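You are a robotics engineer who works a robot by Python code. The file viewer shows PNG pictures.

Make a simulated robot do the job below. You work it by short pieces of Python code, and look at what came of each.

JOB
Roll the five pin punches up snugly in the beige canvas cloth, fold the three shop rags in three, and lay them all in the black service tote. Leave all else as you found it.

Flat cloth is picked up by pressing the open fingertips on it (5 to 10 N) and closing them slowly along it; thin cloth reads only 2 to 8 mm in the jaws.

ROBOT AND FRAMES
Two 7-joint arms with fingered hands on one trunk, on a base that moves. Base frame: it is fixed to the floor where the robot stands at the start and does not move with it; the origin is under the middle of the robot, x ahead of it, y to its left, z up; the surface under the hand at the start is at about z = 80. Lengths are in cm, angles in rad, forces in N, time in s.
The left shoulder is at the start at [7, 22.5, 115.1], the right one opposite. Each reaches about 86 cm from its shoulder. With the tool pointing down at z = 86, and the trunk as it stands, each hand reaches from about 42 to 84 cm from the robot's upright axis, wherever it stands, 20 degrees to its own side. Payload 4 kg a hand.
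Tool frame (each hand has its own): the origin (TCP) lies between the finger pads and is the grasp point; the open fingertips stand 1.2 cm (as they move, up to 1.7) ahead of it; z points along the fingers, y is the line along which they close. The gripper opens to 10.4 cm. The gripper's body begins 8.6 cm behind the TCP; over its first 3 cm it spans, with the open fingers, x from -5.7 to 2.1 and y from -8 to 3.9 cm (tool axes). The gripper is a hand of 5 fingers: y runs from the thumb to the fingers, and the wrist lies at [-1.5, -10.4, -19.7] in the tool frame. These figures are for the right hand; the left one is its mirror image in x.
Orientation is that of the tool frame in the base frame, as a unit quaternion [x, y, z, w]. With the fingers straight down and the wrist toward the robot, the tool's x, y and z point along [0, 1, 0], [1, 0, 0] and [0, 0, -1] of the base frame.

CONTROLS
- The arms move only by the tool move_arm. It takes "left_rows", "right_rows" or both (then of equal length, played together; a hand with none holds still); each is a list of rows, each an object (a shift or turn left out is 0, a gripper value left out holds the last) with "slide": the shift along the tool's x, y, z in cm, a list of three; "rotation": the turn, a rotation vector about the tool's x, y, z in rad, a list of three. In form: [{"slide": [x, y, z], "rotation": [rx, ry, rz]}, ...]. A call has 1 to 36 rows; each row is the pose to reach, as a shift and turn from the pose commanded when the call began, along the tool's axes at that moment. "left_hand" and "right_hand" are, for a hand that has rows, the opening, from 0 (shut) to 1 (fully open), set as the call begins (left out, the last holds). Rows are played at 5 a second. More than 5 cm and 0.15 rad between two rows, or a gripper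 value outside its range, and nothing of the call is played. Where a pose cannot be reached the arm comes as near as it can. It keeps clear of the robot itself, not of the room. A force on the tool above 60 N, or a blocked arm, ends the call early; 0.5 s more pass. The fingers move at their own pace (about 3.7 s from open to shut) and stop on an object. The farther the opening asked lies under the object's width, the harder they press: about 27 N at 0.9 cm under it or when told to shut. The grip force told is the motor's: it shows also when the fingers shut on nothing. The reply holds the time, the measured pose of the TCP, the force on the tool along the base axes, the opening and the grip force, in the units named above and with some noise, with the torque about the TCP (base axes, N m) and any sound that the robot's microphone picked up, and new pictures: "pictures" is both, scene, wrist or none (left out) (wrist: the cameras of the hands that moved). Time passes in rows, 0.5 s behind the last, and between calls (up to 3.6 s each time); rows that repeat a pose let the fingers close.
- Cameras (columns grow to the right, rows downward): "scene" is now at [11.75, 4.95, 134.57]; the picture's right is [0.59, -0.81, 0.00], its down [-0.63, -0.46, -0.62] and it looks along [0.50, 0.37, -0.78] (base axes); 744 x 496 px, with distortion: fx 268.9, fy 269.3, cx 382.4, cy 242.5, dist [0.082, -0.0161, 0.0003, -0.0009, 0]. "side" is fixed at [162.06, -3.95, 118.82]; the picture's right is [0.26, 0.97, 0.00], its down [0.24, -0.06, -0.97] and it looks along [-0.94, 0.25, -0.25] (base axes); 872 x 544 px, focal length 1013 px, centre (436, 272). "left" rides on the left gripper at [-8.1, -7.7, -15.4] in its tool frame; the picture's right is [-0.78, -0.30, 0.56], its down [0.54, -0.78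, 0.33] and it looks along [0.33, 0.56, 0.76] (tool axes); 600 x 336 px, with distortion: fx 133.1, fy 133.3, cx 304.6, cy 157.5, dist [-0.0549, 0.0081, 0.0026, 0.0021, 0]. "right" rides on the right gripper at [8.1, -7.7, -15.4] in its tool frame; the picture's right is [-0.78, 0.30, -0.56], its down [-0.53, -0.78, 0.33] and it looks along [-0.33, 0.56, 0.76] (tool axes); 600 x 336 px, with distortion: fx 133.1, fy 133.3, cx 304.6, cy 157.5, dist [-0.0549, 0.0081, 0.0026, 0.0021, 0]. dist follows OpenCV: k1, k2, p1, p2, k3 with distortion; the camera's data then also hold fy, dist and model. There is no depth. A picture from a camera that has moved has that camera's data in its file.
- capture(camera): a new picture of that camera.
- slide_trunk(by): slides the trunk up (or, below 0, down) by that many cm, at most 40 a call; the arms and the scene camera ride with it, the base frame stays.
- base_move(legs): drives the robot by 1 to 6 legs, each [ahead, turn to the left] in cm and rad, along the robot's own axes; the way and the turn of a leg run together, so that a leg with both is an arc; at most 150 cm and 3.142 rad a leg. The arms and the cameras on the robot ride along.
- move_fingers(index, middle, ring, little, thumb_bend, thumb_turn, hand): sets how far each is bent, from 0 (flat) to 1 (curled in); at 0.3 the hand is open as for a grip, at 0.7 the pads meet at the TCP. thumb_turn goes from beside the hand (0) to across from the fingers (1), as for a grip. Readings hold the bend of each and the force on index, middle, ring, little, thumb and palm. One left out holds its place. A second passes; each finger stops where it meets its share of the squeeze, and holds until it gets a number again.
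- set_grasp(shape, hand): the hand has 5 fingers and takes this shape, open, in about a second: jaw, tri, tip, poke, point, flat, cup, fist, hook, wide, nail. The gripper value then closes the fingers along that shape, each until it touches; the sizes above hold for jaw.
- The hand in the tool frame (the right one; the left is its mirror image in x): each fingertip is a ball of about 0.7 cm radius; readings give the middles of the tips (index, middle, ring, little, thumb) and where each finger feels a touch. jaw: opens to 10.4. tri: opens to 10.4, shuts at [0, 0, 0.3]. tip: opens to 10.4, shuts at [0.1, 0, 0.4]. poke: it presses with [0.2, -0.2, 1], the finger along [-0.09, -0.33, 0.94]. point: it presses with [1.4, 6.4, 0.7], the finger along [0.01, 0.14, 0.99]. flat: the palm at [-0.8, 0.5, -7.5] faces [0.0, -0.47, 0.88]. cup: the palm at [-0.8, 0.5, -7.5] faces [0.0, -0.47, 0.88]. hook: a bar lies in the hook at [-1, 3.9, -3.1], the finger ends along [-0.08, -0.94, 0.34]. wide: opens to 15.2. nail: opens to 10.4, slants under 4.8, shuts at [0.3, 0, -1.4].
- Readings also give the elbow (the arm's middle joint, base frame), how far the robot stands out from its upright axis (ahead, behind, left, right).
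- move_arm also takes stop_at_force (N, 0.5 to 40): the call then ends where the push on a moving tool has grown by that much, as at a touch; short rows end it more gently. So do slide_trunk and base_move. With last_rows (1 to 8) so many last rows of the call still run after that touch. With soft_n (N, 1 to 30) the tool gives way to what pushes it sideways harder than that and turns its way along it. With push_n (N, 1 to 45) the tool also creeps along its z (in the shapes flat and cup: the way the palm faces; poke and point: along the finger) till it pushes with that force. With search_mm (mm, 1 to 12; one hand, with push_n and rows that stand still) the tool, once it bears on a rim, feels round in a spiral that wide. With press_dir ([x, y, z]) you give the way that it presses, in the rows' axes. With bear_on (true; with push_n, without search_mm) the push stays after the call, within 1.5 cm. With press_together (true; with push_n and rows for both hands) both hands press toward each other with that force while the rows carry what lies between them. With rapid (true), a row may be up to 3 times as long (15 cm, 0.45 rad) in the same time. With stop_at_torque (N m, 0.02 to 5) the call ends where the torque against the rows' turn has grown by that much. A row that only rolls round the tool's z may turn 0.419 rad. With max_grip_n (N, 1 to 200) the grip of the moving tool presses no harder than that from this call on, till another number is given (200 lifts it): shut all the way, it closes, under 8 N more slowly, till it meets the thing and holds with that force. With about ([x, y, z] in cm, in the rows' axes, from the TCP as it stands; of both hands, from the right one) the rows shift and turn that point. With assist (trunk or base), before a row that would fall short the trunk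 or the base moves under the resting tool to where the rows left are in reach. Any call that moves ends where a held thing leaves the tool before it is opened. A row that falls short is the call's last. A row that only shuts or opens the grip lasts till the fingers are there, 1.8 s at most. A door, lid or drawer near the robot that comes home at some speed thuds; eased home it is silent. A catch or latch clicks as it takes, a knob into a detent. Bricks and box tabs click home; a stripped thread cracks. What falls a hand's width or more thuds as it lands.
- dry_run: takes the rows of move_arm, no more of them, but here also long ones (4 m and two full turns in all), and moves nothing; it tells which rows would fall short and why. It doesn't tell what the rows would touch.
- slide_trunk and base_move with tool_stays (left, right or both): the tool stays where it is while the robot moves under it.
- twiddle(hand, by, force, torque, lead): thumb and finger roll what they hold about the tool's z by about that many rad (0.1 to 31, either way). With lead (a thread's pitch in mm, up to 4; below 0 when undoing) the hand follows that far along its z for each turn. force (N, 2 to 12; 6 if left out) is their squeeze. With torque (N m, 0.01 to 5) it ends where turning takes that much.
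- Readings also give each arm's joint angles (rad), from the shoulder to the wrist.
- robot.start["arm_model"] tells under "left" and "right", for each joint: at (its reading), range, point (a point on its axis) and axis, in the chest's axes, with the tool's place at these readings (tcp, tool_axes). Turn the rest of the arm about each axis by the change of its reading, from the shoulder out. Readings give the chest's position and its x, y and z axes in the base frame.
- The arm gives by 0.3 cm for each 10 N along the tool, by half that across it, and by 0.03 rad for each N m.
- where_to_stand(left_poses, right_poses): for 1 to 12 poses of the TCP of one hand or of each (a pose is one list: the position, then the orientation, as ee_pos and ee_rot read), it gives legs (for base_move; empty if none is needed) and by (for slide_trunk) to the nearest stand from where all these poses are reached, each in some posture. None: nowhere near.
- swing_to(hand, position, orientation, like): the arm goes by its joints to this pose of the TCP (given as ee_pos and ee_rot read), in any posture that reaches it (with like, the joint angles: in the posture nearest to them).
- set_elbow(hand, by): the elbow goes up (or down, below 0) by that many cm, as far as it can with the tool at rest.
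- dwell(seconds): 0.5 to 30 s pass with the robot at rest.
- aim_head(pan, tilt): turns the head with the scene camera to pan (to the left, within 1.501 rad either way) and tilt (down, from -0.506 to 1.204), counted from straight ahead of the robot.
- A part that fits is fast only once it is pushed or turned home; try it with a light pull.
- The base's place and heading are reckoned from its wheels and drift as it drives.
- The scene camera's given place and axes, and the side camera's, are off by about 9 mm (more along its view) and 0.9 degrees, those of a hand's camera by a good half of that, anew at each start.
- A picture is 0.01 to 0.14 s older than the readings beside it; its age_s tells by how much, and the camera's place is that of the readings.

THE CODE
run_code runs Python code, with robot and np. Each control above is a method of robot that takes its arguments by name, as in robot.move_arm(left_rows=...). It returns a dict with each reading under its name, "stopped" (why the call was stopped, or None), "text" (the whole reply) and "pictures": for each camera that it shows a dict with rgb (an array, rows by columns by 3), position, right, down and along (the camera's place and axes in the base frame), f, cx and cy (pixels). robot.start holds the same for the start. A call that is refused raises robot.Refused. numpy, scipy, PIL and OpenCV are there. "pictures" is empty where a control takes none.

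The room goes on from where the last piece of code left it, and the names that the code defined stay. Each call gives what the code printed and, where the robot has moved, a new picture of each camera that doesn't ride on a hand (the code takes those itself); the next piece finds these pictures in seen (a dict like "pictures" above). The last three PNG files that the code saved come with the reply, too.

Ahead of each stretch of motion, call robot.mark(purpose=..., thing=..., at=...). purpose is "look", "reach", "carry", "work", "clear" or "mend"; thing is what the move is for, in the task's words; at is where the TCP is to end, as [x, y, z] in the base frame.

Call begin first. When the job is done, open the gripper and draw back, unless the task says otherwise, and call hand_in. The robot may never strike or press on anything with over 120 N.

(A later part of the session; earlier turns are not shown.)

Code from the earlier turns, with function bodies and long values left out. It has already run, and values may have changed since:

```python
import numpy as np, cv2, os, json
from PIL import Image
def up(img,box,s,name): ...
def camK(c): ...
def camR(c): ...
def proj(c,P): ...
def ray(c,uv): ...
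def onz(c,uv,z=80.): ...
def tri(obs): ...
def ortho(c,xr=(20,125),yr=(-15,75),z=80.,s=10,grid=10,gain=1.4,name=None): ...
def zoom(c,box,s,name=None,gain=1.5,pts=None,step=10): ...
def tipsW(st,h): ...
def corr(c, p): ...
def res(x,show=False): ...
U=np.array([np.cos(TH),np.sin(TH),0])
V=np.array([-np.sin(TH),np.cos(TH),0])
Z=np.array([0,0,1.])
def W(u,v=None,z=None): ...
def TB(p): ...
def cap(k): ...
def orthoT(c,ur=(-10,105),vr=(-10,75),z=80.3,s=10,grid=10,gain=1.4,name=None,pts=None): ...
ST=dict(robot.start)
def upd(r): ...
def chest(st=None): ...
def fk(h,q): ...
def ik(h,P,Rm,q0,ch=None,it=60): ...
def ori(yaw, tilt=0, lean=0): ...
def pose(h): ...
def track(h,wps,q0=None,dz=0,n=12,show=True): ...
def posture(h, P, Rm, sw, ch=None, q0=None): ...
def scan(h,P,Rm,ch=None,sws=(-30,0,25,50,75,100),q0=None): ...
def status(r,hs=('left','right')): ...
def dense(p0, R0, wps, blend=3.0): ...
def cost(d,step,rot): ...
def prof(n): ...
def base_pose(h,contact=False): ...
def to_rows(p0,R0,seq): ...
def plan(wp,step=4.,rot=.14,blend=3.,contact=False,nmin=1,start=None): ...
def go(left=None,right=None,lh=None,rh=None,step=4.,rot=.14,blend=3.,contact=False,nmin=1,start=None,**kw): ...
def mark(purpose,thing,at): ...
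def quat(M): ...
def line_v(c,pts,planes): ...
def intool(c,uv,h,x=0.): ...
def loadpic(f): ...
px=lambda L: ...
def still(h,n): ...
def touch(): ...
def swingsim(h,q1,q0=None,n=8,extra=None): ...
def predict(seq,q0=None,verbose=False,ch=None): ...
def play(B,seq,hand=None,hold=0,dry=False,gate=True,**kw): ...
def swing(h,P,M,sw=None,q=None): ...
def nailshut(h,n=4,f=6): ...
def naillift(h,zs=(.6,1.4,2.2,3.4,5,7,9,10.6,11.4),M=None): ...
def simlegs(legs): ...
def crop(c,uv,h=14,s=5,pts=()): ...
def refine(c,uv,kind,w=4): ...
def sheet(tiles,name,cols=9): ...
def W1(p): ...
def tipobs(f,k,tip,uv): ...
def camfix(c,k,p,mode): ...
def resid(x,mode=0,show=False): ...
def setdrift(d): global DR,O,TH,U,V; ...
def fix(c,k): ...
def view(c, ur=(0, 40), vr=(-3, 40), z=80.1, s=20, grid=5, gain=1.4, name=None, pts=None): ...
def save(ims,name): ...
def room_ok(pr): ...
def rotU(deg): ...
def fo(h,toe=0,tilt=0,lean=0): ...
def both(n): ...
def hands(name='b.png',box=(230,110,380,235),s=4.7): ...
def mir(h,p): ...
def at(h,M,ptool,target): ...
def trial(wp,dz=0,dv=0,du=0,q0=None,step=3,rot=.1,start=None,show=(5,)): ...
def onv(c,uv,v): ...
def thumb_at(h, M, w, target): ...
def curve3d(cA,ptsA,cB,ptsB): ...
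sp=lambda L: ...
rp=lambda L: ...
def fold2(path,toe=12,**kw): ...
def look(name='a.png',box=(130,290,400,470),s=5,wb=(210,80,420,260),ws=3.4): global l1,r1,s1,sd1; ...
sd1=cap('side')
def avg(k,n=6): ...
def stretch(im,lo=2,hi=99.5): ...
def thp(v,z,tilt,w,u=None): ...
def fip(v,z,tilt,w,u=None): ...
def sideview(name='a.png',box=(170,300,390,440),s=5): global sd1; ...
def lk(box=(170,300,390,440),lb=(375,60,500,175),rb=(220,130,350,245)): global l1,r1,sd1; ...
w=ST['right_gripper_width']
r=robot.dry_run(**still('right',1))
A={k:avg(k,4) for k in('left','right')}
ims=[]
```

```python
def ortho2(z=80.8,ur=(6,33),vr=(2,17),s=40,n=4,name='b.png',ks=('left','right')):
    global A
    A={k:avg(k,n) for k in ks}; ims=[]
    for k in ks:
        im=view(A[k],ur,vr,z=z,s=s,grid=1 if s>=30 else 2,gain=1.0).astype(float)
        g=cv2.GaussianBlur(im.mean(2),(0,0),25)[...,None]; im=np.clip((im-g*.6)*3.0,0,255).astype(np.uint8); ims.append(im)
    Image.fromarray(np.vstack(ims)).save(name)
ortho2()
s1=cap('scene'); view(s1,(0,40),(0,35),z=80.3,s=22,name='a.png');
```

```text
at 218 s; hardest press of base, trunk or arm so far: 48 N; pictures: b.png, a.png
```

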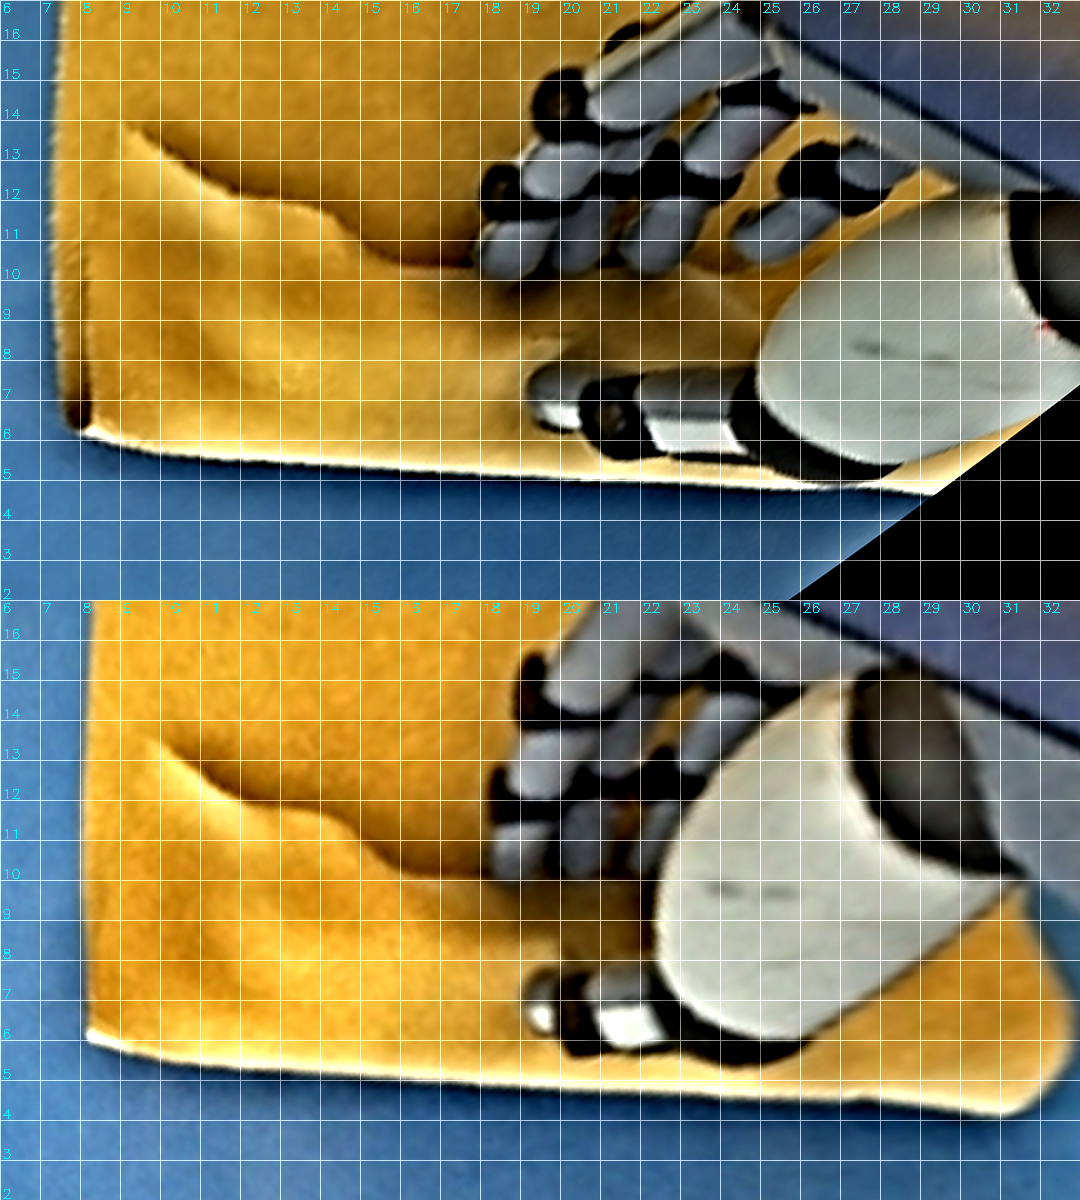

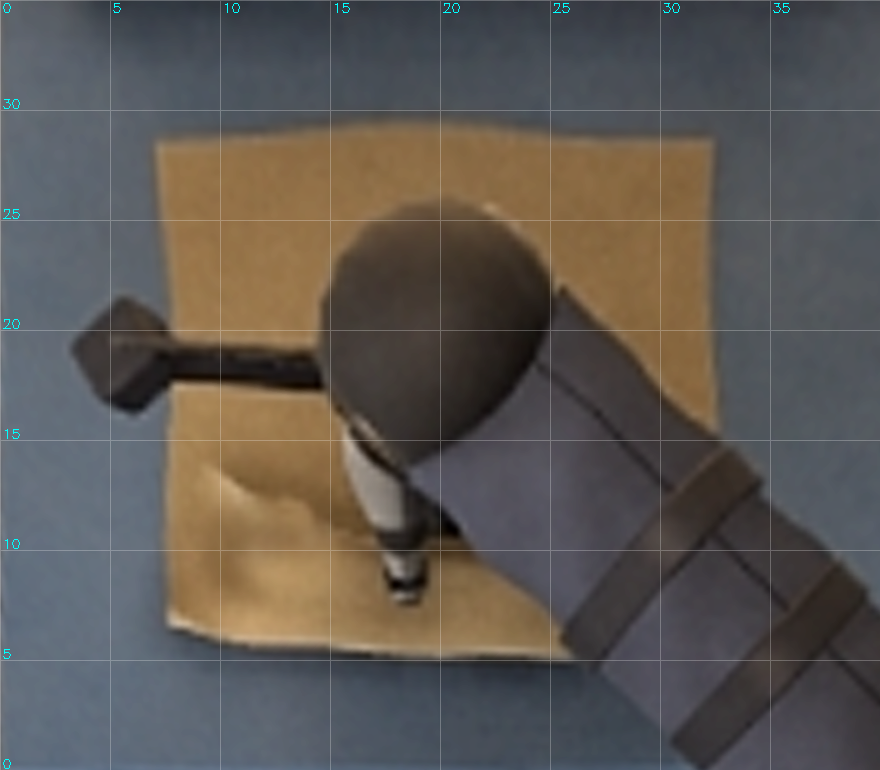

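```python
uL,uR=9.8,29.9; TOE=4
def h2(v,z,tilt,du=0):  # TCP poses for both hands
    return {'left':(W([uL+du,v,z]),fo('left',TOE,tilt)),'right':(W([uR-du,v,z]),fo('right',TOE,tilt))}
def path2(lst):
    out={'left':[],'right':[]}
    for x in lst:
        p=h2(*x[:3])
        for h in out: out[h].append(p[h]+((x[3],) if len(x)>3 else ()))
    return out
pp=h2(23.35,81.6,-.8)
wR=[(W([19,10,85.5]),ori(88,14),1.5),(W([29,21.5,85.5]),fo('right',TOE,0),2),pp['right']]
wL=[(W([-2,16,87]),fo('left',14,10),1.5),(W([8.3,22,85.5]),fo('left',TOE,0),2),pp['left']]
pr=go(left=wL,right=wR,dry=True,step=3)
wrap=path2([(19.8,81.3,0),(24,81.5,5),(21,87,-10),(14,90,-30),(6,86,-50),(2,82.5,-55)])
B,seq,n=plan(wrap,2,.1,start=pp); p2=predict(seq,q0={h:pr[h]['q'] for h in pr},verbose=True); print(room_ok(p2)); print(p2['right']['Q'][::3].round(2)); print(p2['right']['E'][::3].round(0),p2['right']['Wr'][::3].round(0))
```

```text
pred left n 9 err 0.0 margin 0.61 q [ 0.3   0.21 -0.58  1.4  -0.01 -0.98  0.58] elbow end [ -8. -14. 104.] min [-20. -18. 104.] max [ -8. -14. 107.]
 pred right n 9 err 0.0 margin 0.46 q [ 0.42  0.25 -0.79  1.35  0.05 -0.96  0.71] elbow end [ 50. -13. 105.] min [ 43. -16. 103.] max [ 50. -13. 105.]
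 dry: None | every row is in reach
 pred left n 18 err 0.0 margin 0.55 q [-0.41  0.28 -0.71  1.47 -2.18 -0.96  2.28] elbow end [-11. -37. 104.] min [-11. -38. 102.] max [ -7. -13. 104.]
 pred right n 18 err 0.0 margin 0.62 q [-0.28  0.37 -0.93  1.46 -2.01 -1.05  2.2 ] elbow end [ 53. -35. 104.] min [ 49. -35. 103.] max [ 54. -12. 106.]
None
[[ 0.39  0.26 -0.79  1.39  0.04 -0.98  0.72]
 [ 0.43  0.26 -0.78  1.41  0.09 -1.03  0.7 ]
 [ 0.23  0.36 -0.78  1.73 -0.24 -0.99  0.87]
 [-0.04  0.39 -0.77  1.89 -0.76 -0.83  1.12]
 [-0.27  0.36 -0.75  1.78 -1.52 -0.72  1.69]
 [-0.28  0.38 -0.89  1.56 -1.93 -0.96  2.11]]
[[ 50. -13. 105.]
 [ 50. -12. 105.]
 [ 53. -19. 104.]
 [ 54. -27. 103.]
 [ 53. -34. 103.]
 [ 53. -35. 104.]] [[ 32.  12. 101.]
 [ 32.  13. 103.]
 [ 32.   4. 104.]
 [ 32.  -5. 101.]
 [ 32. -13.  94.]
 [ 32. -18.  88.]]
at 218 s; hardest press of base, trunk or arm so far: 48 N; pictures: scene, side
```

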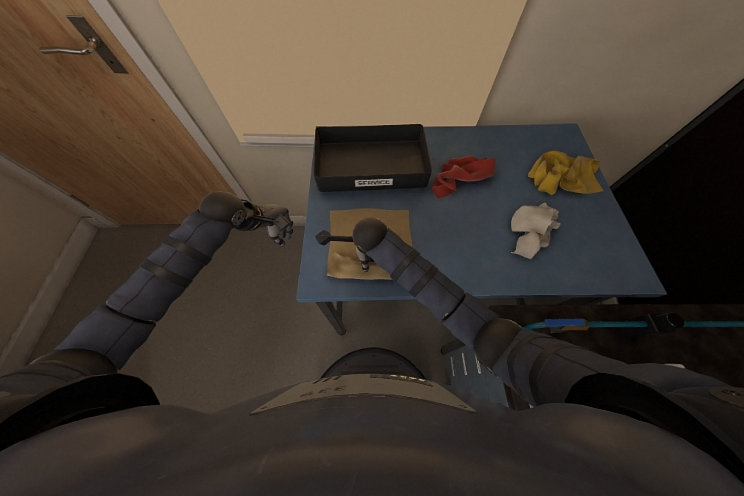

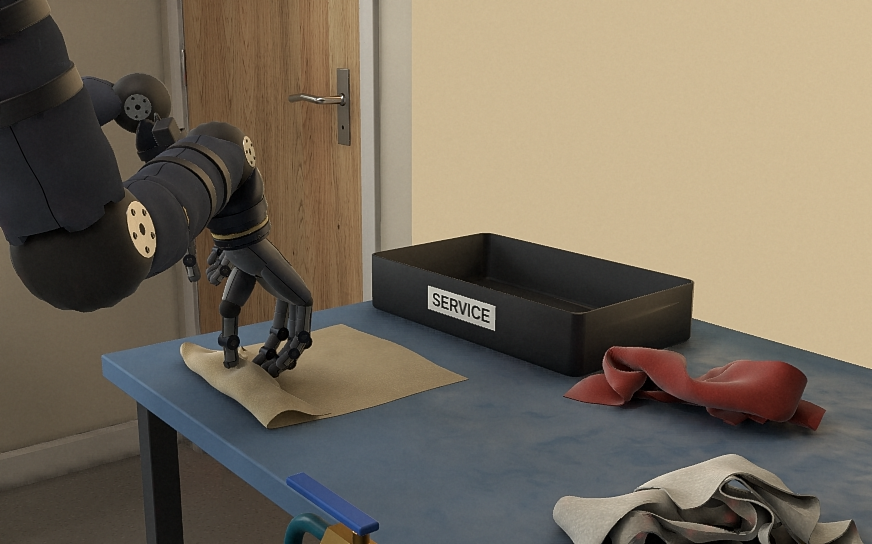

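```python
mark('reach','canvas cloth: far corners',pp['right'][0])
go(left=wL,right=wR,lh=.68,rh=.68,step=2.4,contact=True)
for h in('left','right'): print(TB(tipsW(ST,h)).round(2).tolist())
sideview(box=(170,280,480,440),s=3.6); l1,r1=cap('left'),cap('right')
save([view(l1,(3,24),(2,33),z=80.3,s=22,grid=2,gain=1.3),view(r1,(16,37),(2,33),z=80.3,s=22,grid=2,gain=1.3)],'b.png')
```

```text
left T [ 9.77 23.46 81.59] w 6.93 gf 0.1 F [-1.0, -0.3, 0.7] ff [0.0, 0.0, 0.0, 0.2, 0.0, 0.0] el [ -8. -14. 104.] q [ 0.3   0.2  -0.57  1.4  -0.01 -0.98  0.58]
right T [29.93 23.27 81.54] w 7.16 gf 0.0 F [0.6, -3.0, 1.2] ff [0.1, 0.1, 0.0, 0.0, 0.0, 0.0] el [ 50. -12. 105.] q [ 0.43  0.26 -0.8   1.35  0.06 -0.97  0.72]
  | left joints allow a turn about the tool's z of: [1.92, -0.873] / right joints allow a turn about the tool's z of: [1.047, -1.745] / hardest press of base, trunk or arm so far: 48 N / stops so far: 1
[[10.62, 27.58, 81.2], [8.99, 27.76, 81.33], [7.38, 27.92, 81.56], [5.77, 28.09, 82.92], [9.51, 19.18, 81.21]]
[[29.02, 27.41, 81.16], [30.76, 27.58, 81.19], [32.4, 27.75, 81.62], [33.97, 27.93, 82.92], [30.24, 18.9, 81.18]]
at 221 s; hardest press of base, trunk or arm so far: 48 N; pictures: scene, side, a.png, b.png
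```

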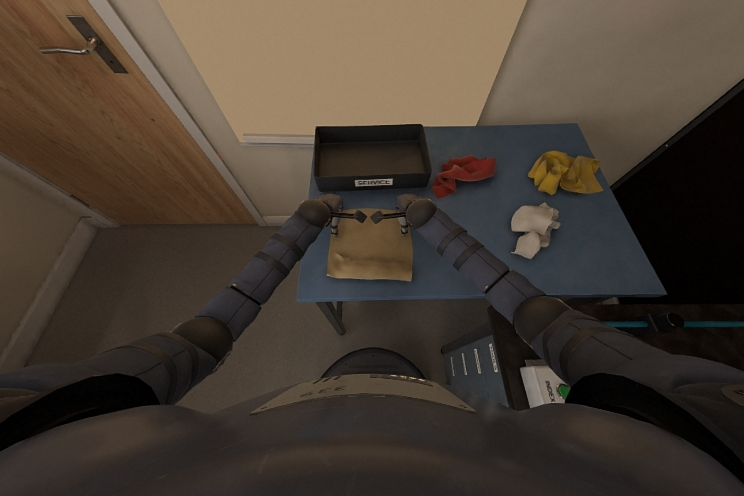

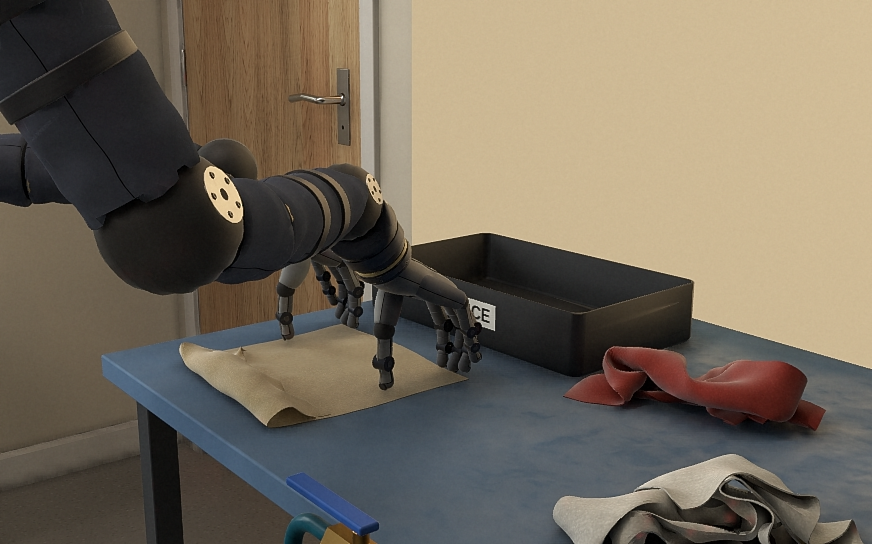

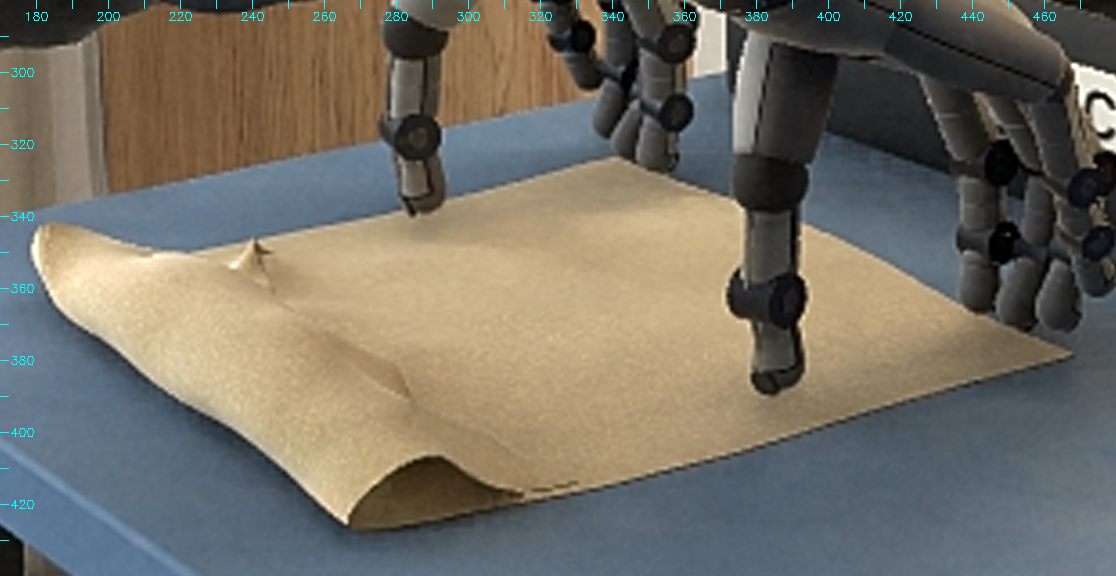

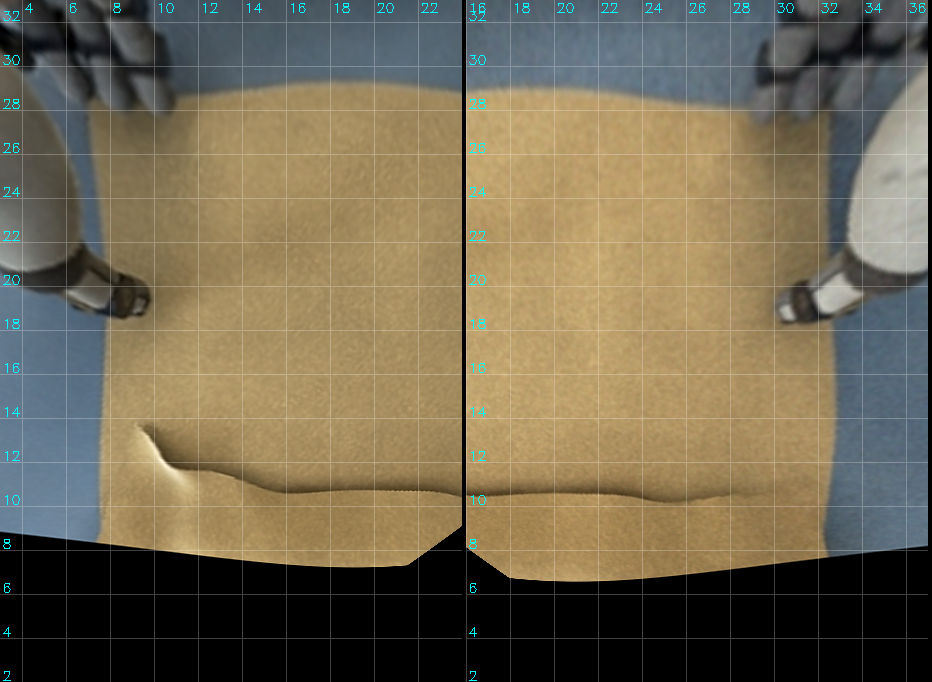

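```python
mark('work','canvas cloth: pinch the far corners',W([uR,19.5,81.1]))
go(left=[h2(23.15,81.2,-.8)['left']],right=[h2(22.85,81.2,-.8)['right']],step=.5,nmin=2,hold=3,push_n=7)
for h in('left','right'): print(TB(tipsW(ST,h)).round(2).tolist())
def slide_rows(h,dT,n,delay=0,hold=0):
    Rm=pose(h)[1]; d=Rm.T@(U*dT[0]+V*dT[1]+Z*dT[2])
    f=np.clip((np.arange(1,n+hold+delay+1)-delay)/n,0,1)
    return [dict(slide=[float(x) for x in d*k],rotation=[0,0,0]) for k in f]
r=robot.move_arm(left_rows=slide_rows('left',[0,-3.3,0],12,hold=3),right_rows=slide_rows('right',[0,-3.3,0],12,hold=3),left_hand=0,right_hand=0,push_n=7,max_grip_n=20); status(r)
for h in('left','right'): print(TB(tipsW(ST,h)).round(2).tolist())
sideview(box=(170,280,480,440),s=3.6); l1,r1=hands(box=(230,110,400,240),s=4.2)
```

```text
left T [ 9.86 23.29 81.18] w 7.31 gf 3.8 F [-1.1, 0.2, 8.8] ff [0.0, 0.1, 0.0, 0.0, 0.0, 0.1] el [ -8. -14. 104.] q [ 0.3   0.2  -0.57  1.39 -0.02 -0.97  0.58]
right T [29.85 22.87 81.14] w 6.84 gf 0.0 F [0.3, -1.7, 6.1] ff [0.1, 0.1, 0.1, 0.1, 0.0, 0.1] el [ 50. -13. 105.] q [ 0.41  0.26 -0.8   1.35  0.05 -0.95  0.72]
  | left joints allow a turn about the tool's z of: [1.92, -0.698] / right joints allow a turn about the tool's z of: [1.047, -1.745] / hardest press of base, trunk or arm so far: 48 N / stops so far: 1
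[[10.71, 27.42, 80.78], [9.08, 27.6, 80.91], [7.48, 27.76, 81.15], [5.86, 27.93, 82.5], [9.39, 19.01, 80.73]]
[[28.93, 27.02, 80.8], [30.68, 27.18, 80.81], [32.32, 27.35, 81.21], [33.91, 27.52, 82.5], [30.16, 18.5, 80.75]]
left T [ 9.9  19.9  81.15] w 0.46 gf 20.4 F [0.4, 0.0, 6.6] ff [0.0, 0.0, 0.1, 0.0, 0.0, 0.0] el [ -9. -17. 103.] q [ 0.2   0.22 -0.57  1.51 -0.07 -0.99  0.61]
right T [29.78 19.55 81.23] w 0.0 gf 20.3 F [-1.7, -1.5, 6.2] ff [0.1, 0.0, 0.0, 0.1, 0.0, 0.1] el [ 51. -16. 104.] q [ 0.32  0.29 -0.8   1.48 -0.01 -0.99  0.76]
  | left joints allow a turn about the tool's z of: [2.269, -0.873] / right joints allow a turn about the tool's z of: [1.047, -2.269] / hardest press of base, trunk or arm so far: 48 N / stops so far: 1
[[10.47, 20.9, 80.87], [8.84, 20.52, 80.94], [7.28, 20.39, 81.2], [5.66, 20.65, 82.34], [9.97, 19.88, 81.18]]
[[29.15, 19.5, 80.95], [30.85, 19.81, 80.75], [32.51, 19.73, 81.11], [34.11, 19.97, 82.46], [29.91, 18.99, 80.98]]
at 226 s; hardest press of base, trunk or arm so far: 48 N; pictures: scene, side, a.png, b.png
```

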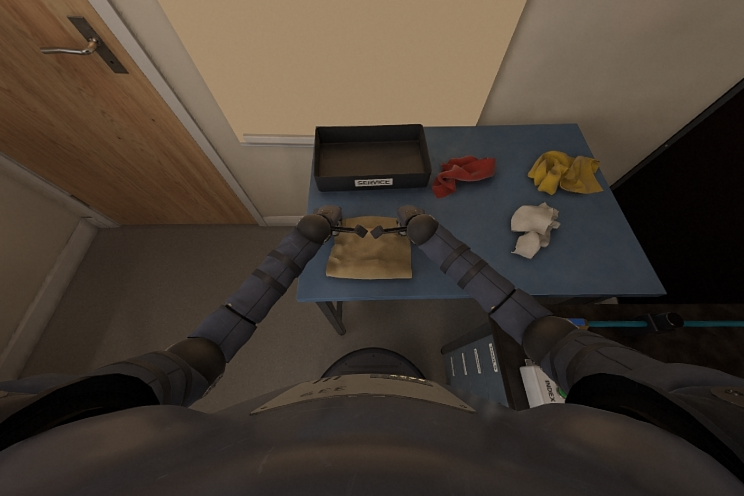

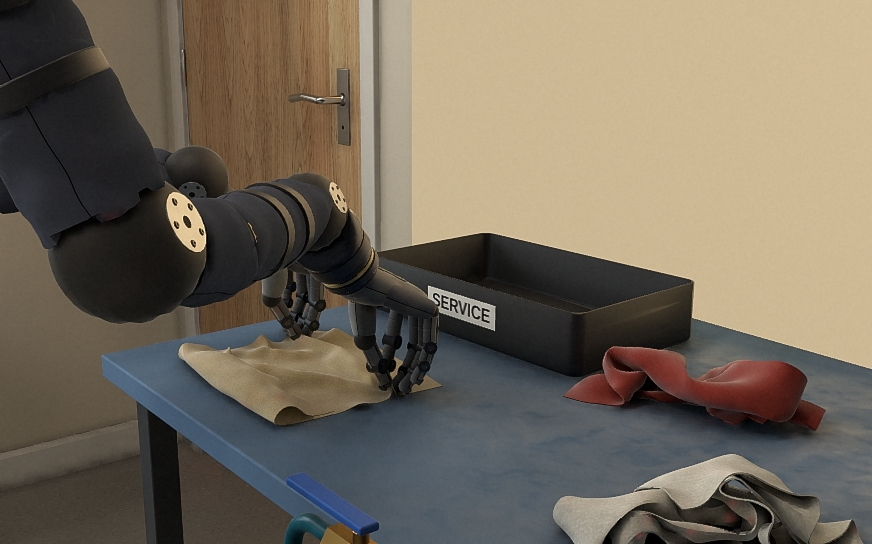

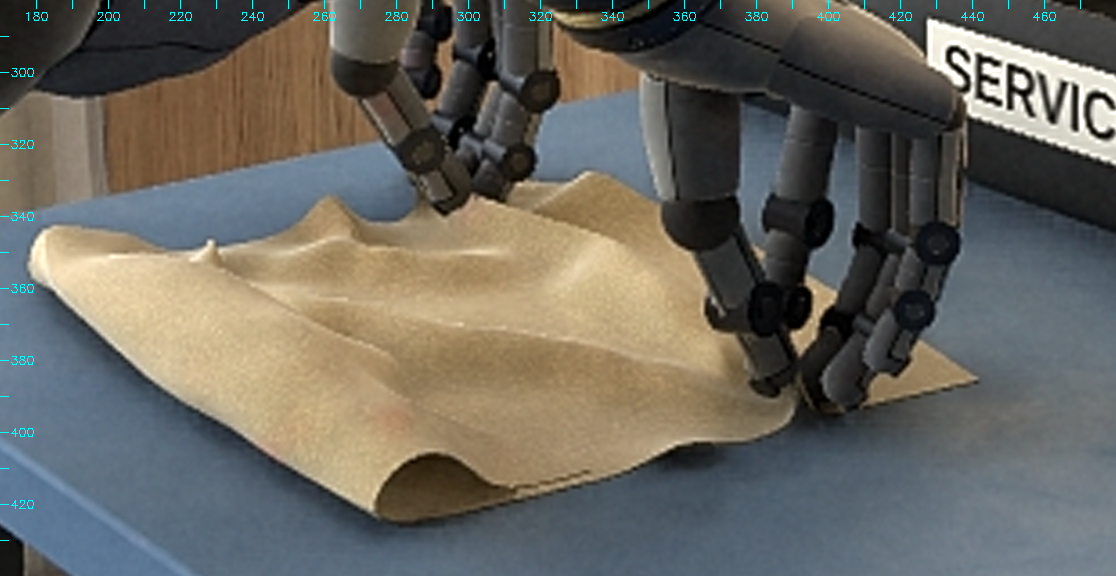

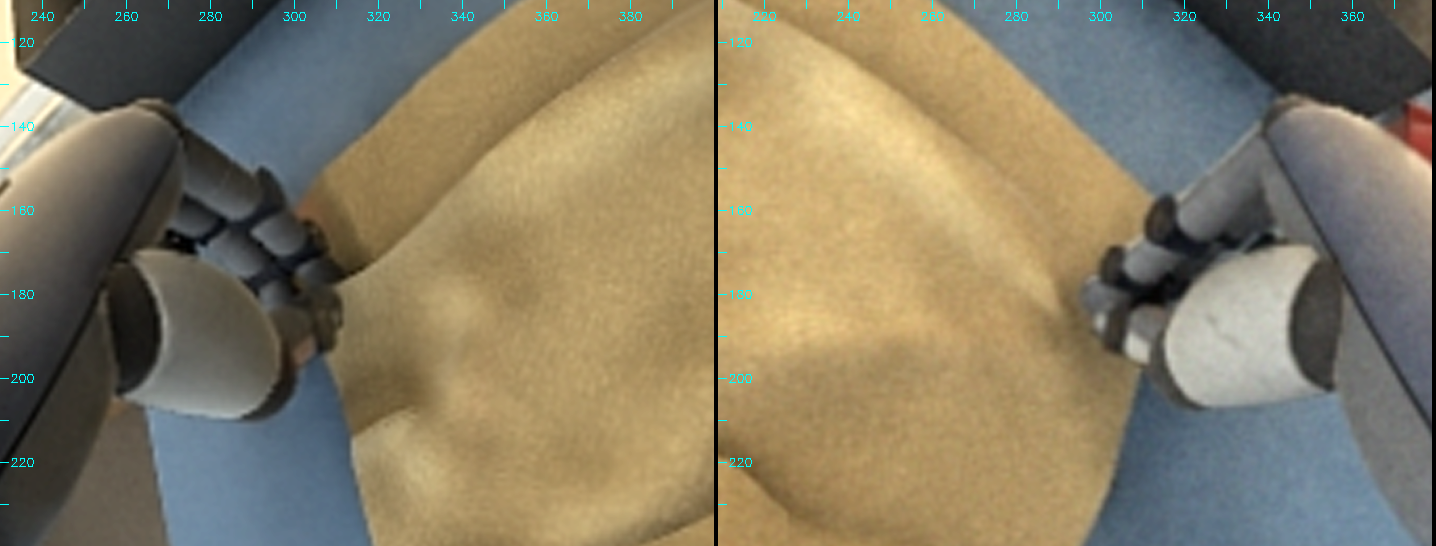

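```python
p=path2([(20.0,82.6,0,.7),(22.3,84,0)])
mark('work','canvas cloth: wrap over the punches',p['right'][-1][0])
go(**p,step=.9,contact=True)
sideview(box=(170,280,480,440),s=3.6); l1,r1=hands(box=(230,110,400,240),s=4.2)
```

```text
left T [ 9.73 22.23 83.71] w 0.46 gf 19.7 F [-0.2, -1.5, -1.1] ff [0.1, 0.1, 0.0, 0.1, 0.1, 0.1] el [ -8. -15. 103.] q [ 0.28  0.22 -0.56  1.51  0.01 -1.08  0.56]
right T [29.96 22.23 83.79] w 0.0 gf 20.0 F [0.1, -4.0, 0.9] ff [0.0, 0.0, 0.0, 0.1, 0.1, 0.1] el [ 51. -13. 105.] q [ 0.41  0.28 -0.78  1.45  0.09 -1.06  0.7 ]
  | left joints allow a turn about the tool's z of: [2.094, -0.873] / right joints allow a turn about the tool's z of: [1.222, -2.094] / hardest press of base, trunk or arm so far: 48 N / stops so far: 1
at 227 s; hardest press of base, trunk or arm so far: 48 N; pictures: scene, side, a.png, b.png
```

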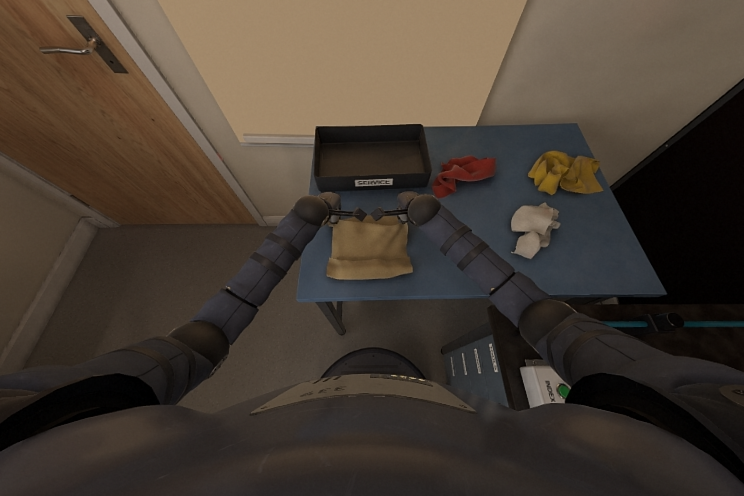

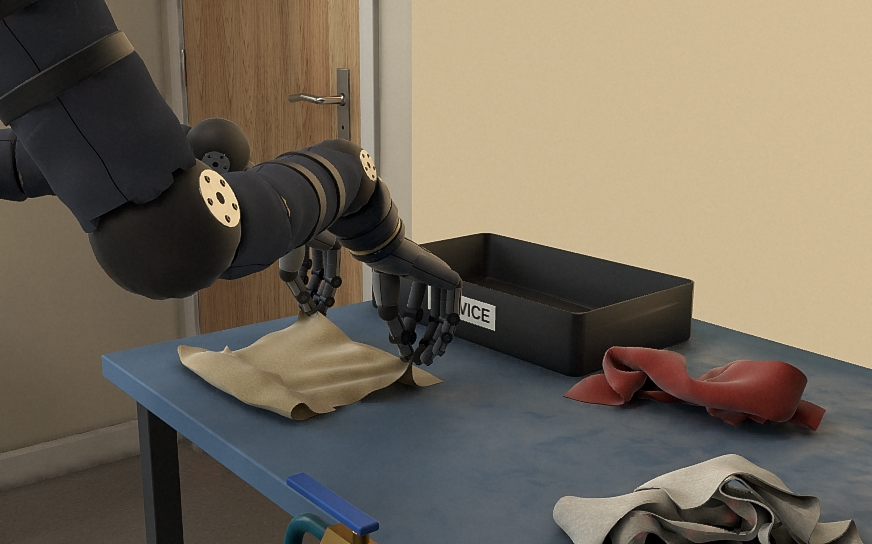

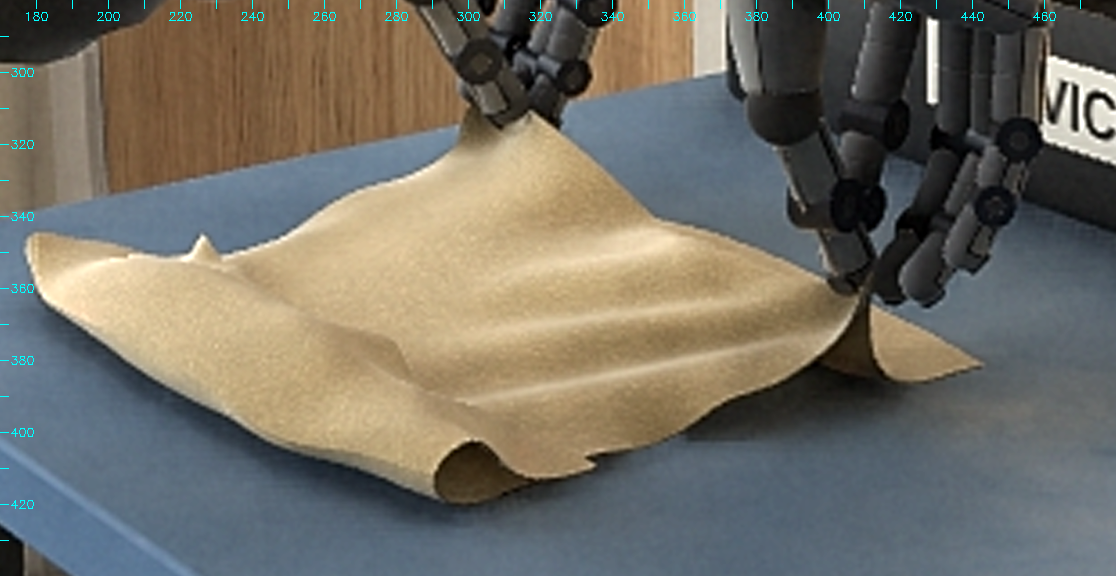

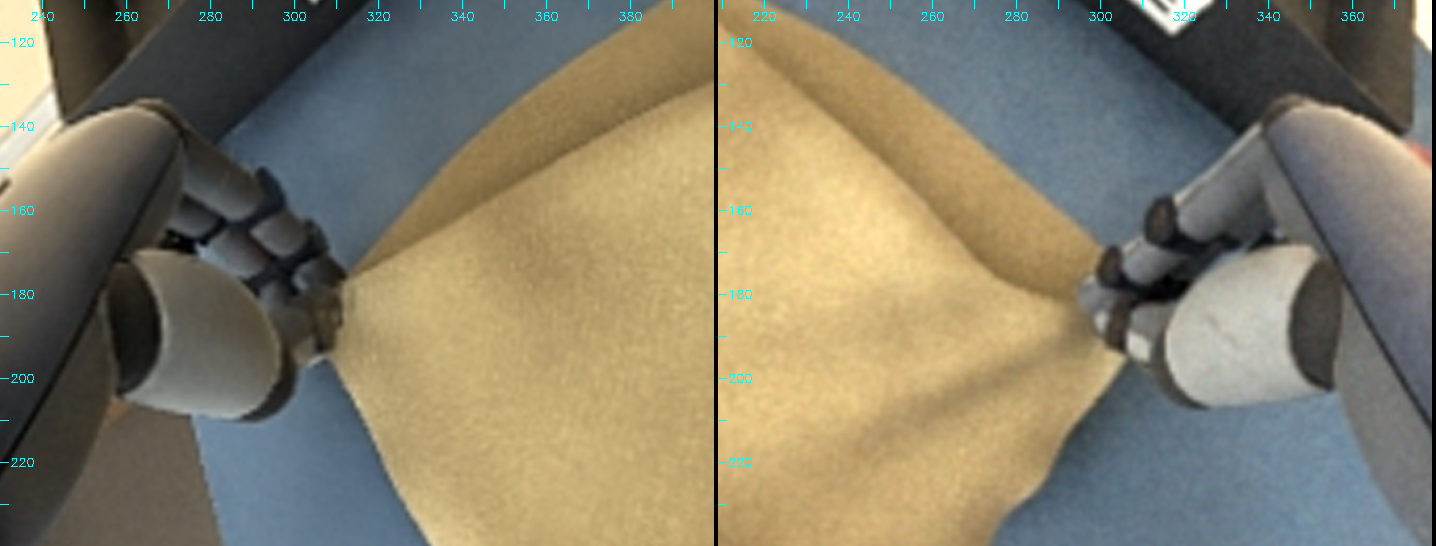

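```python
l1,r1,s1=cap('left'),cap('right'),cap('scene')
save([zoom(l1,(290,0,600,300),2.4,gain=1.4,step=20),zoom(r1,(0,0,320,300),2.4,gain=1.4,step=20)],'b.png')
view(s1,(2,38),(0,32),z=80.8,s=26,grid=2,name='a.png');
for h in('left','right'): print(TB(tipsW(ST,h)).round(2).tolist())
```

```text
[[10.3, 23.22, 83.4], [8.67, 22.84, 83.49], [7.11, 22.72, 83.75], [5.49, 23.03, 84.87], [9.8, 22.21, 83.74]]
[[29.16, 22.05, 83.54], [31.03, 22.48, 83.31], [32.69, 22.41, 83.67], [34.29, 22.71, 85.02], [30.06, 21.83, 83.56]]
at 227 s; hardest press of base, trunk or arm so far: 48 N; pictures: b.png, a.png
```

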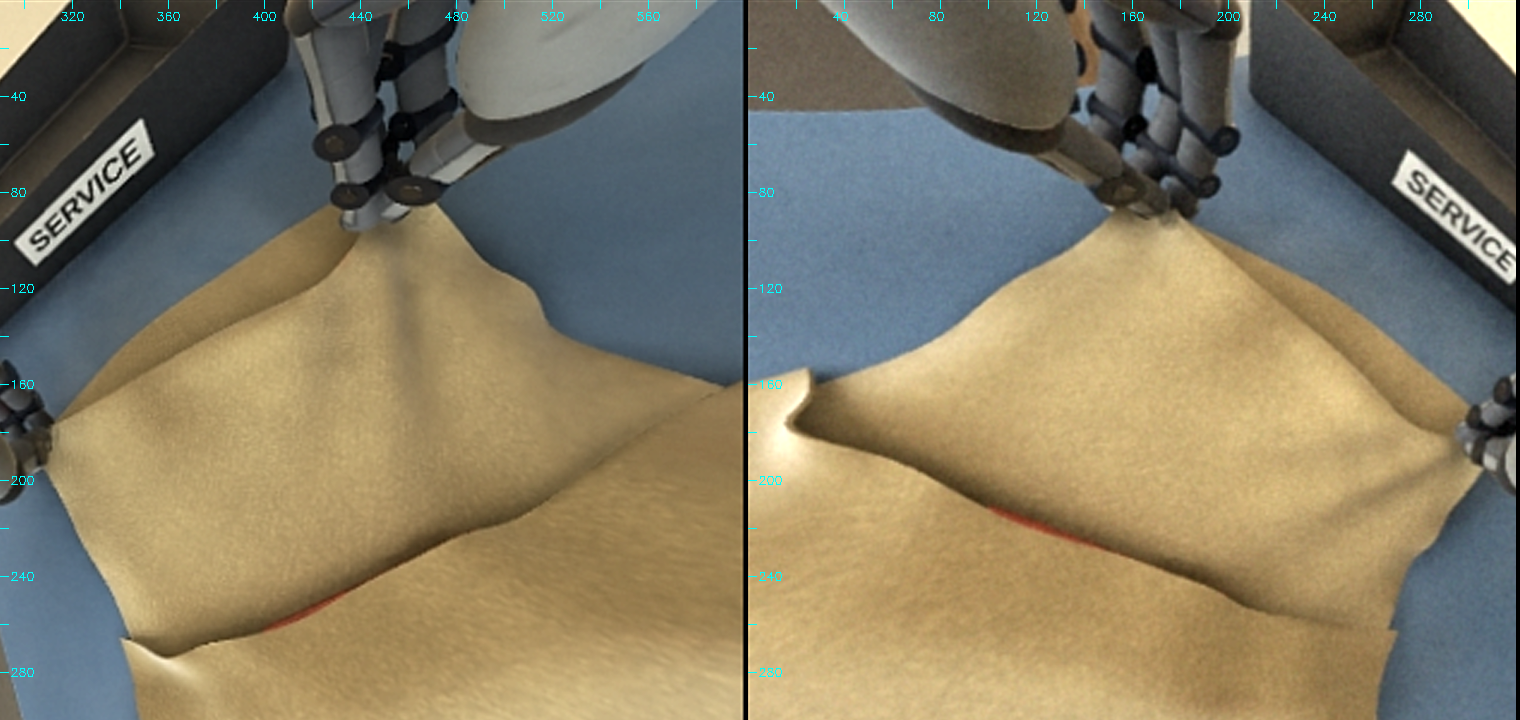

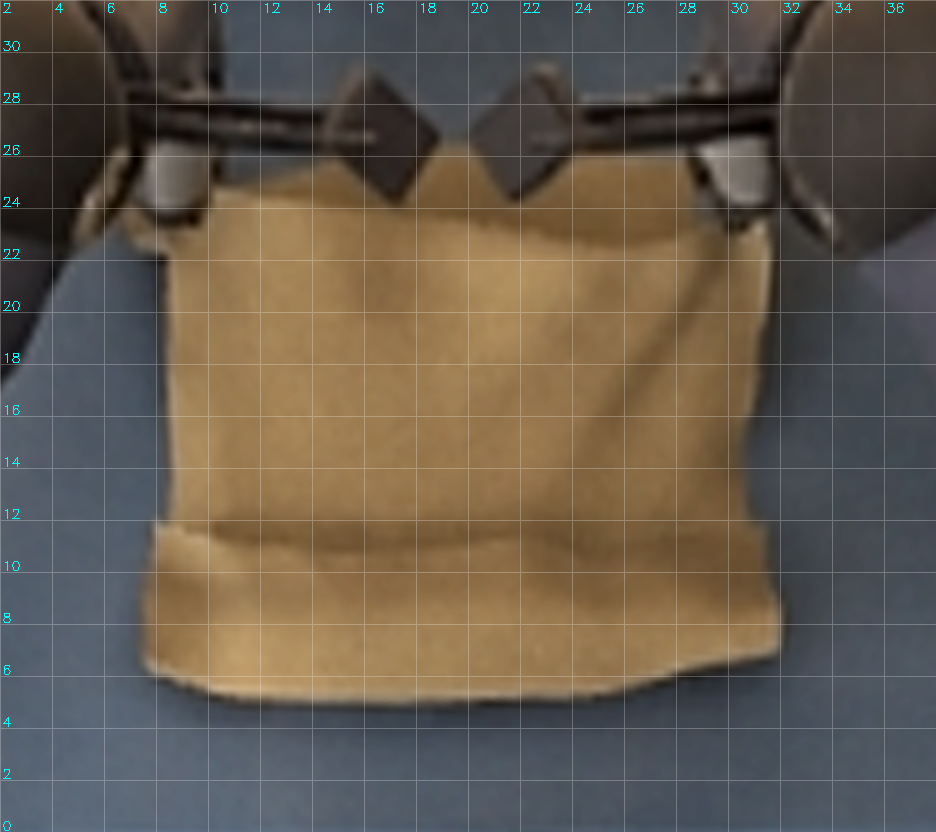

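```python
def hp(h,u,v,z,tilt,toe=TOE,lean=0): return (W([u,v,z]),fo(h,toe,tilt,lean))
wR=[hp('right',30.1,18,88.3,-3),hp('right',30.3,10.5,91.4,-10),hp('right',30.3,3.8,88.8,-18)+(2,),hp('right',30.3,0.6,84.8,-23)]
wL=[hp('left',9.6,18.8,89,-3),hp('left',9.4,10.5,92.4,-10),hp('left',9.4,3,89.5,-18)+(2,),hp('left',9.4,-0.5,85,-23)]
mark('work','canvas cloth: wrap over the punches',wR[-1][0])
go(left=wL,right=wR,step=2.0)
sideview(box=(100,290,400,460),s=3.8); l1,r1,s1=cap('left'),cap('right'),cap('scene')
save([zoom(l1,(270,0,600,260),2.3,gain=1.4,step=20),zoom(r1,(0,0,340,260),2.3,gain=1.4,step=20)],'b.png')
```

```text
left T [ 9.46 -0.49 85.05] w 0.38 gf 19.9 F [0.7, -0.7, -0.1] ff [0.0, 0.0, 0.0, 0.0, 0.0, 0.0] el [-13. -40. 106.] q [-0.55  0.35 -0.62  2.04 -1.03 -0.73  1.18]
right T [30.29  0.67 84.74] w 0.0 gf 19.8 F [-3.2, 0.8, 2.4] ff [0.0, 0.0, 0.0, 0.0, 0.0, 0.0] el [ 57. -34. 105.] q [-0.29  0.51 -0.89  2.   -0.94 -0.92  1.3 ]
  | left joints allow a turn about the tool's z of: [5.411, -0.698] / right joints allow a turn about the tool's z of: [1.222, -5.411] / hardest press of base, trunk or arm so far: 48 N / stops so far: 1
at 231 s; hardest press of base, trunk or arm so far: 48 N; pictures: scene, side, a.png, b.png
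```

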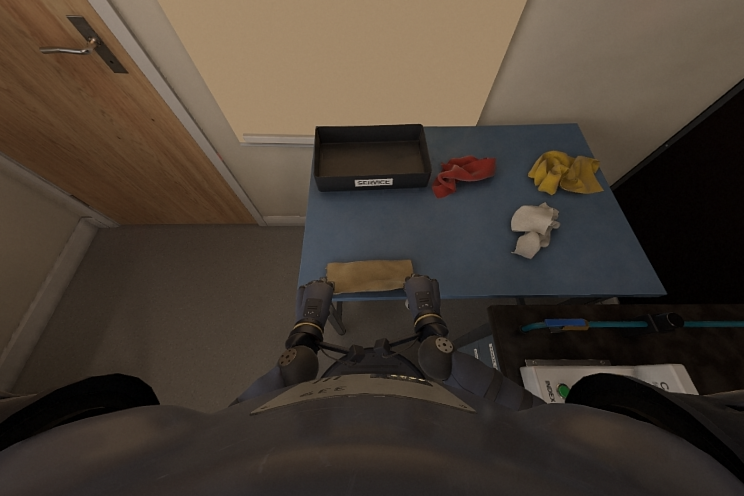

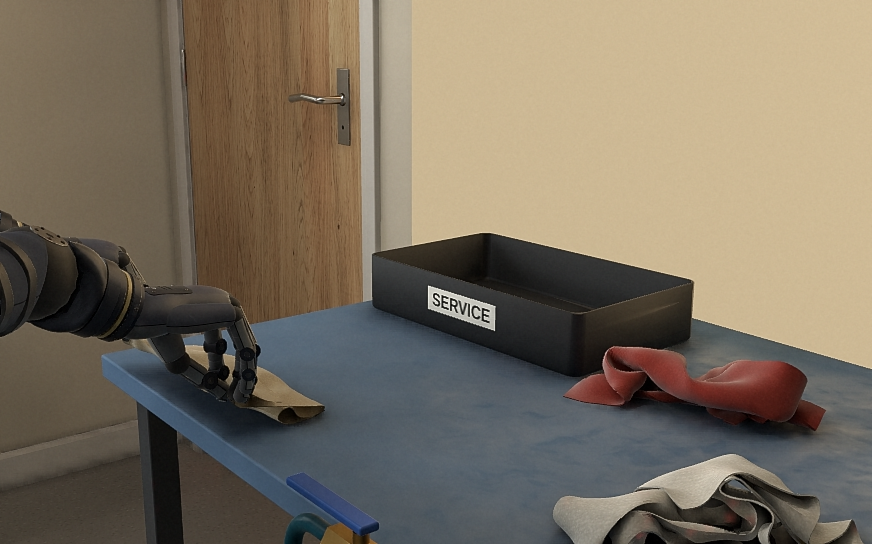

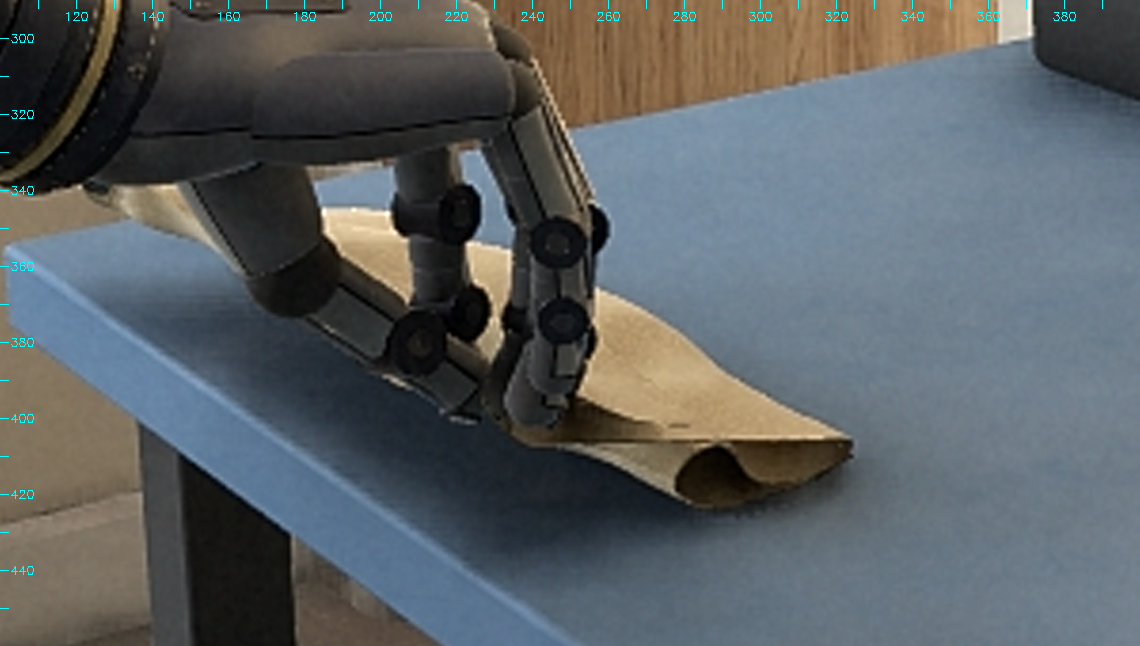

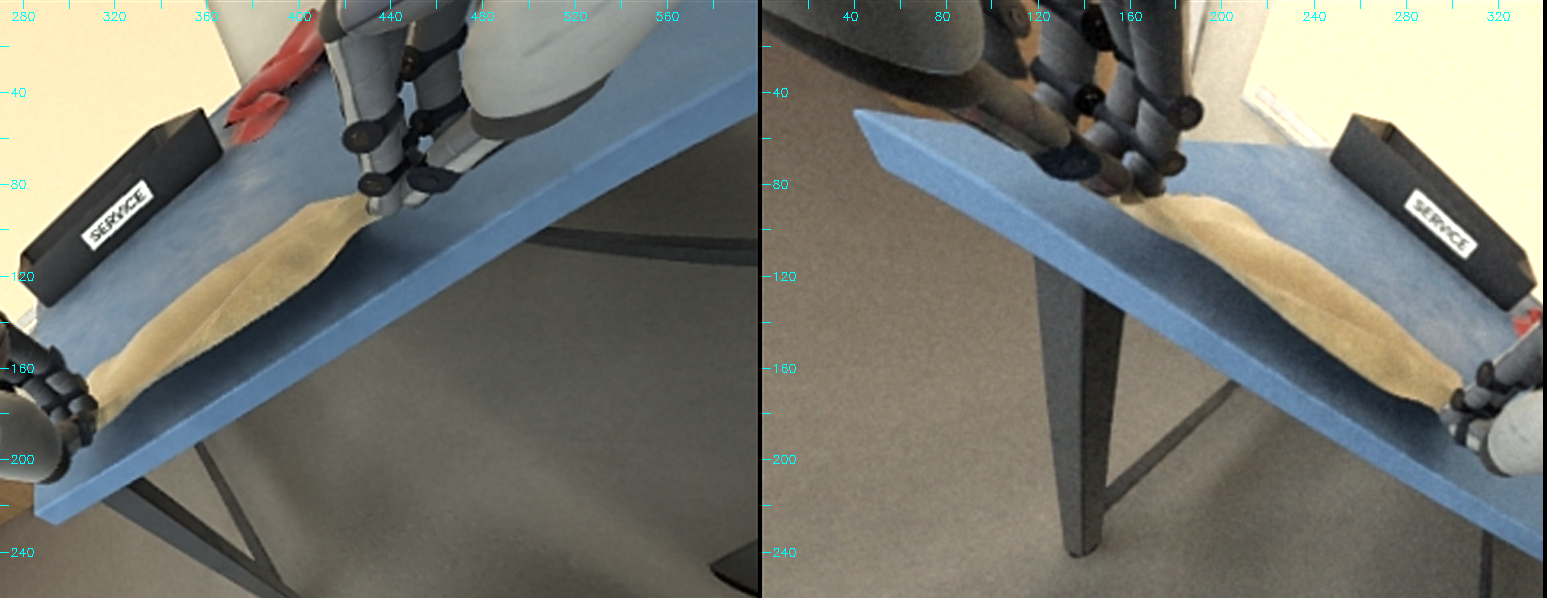

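```python
S=avg('scene',6)
im=view(S,(2,38),(-4,16),z=81.3,s=30,grid=2,gain=1.0).astype(float); g=cv2.GaussianBlur(im.mean(2),(0,0),25)[...,None]
Image.fromarray(np.clip((im-g*.5)*3.2,0,255).astype(np.uint8)).save('a.png')
for uv in[(324,408),(279,418),(290,408),(284,424),(282,402)]:
    print(uv,[TB(onz(sd1,uv,z)).round(1).tolist() for z in(80.1,81,82)])
```

```text
(324, 408) [[[29.9, 11.6, 80.1]], [[31.8, 10.4, 81.0]], [[33.9, 9.1, 82.0]]]
(279, 418) [[[29.4, 6.7, 80.1]], [[31.3, 5.6, 81.0]], [[33.5, 4.5, 82.0]]]
(290, 408) [[[27.8, 8.9, 80.1]], [[29.8, 7.7, 81.0]], [[31.9, 6.5, 82.0]]]
(284, 424) [[[31.0, 6.3, 80.1]], [[32.9, 5.3, 81.0]], [[35.0, 4.1, 82.0]]]
(282, 402) [[[25.9, 9.0, 80.1]], [[27.9, 7.9, 81.0]], [[30.1, 6.7, 82.0]]]
at 231 s; hardest press of base, trunk or arm so far: 48 N; pictures: a.png
```

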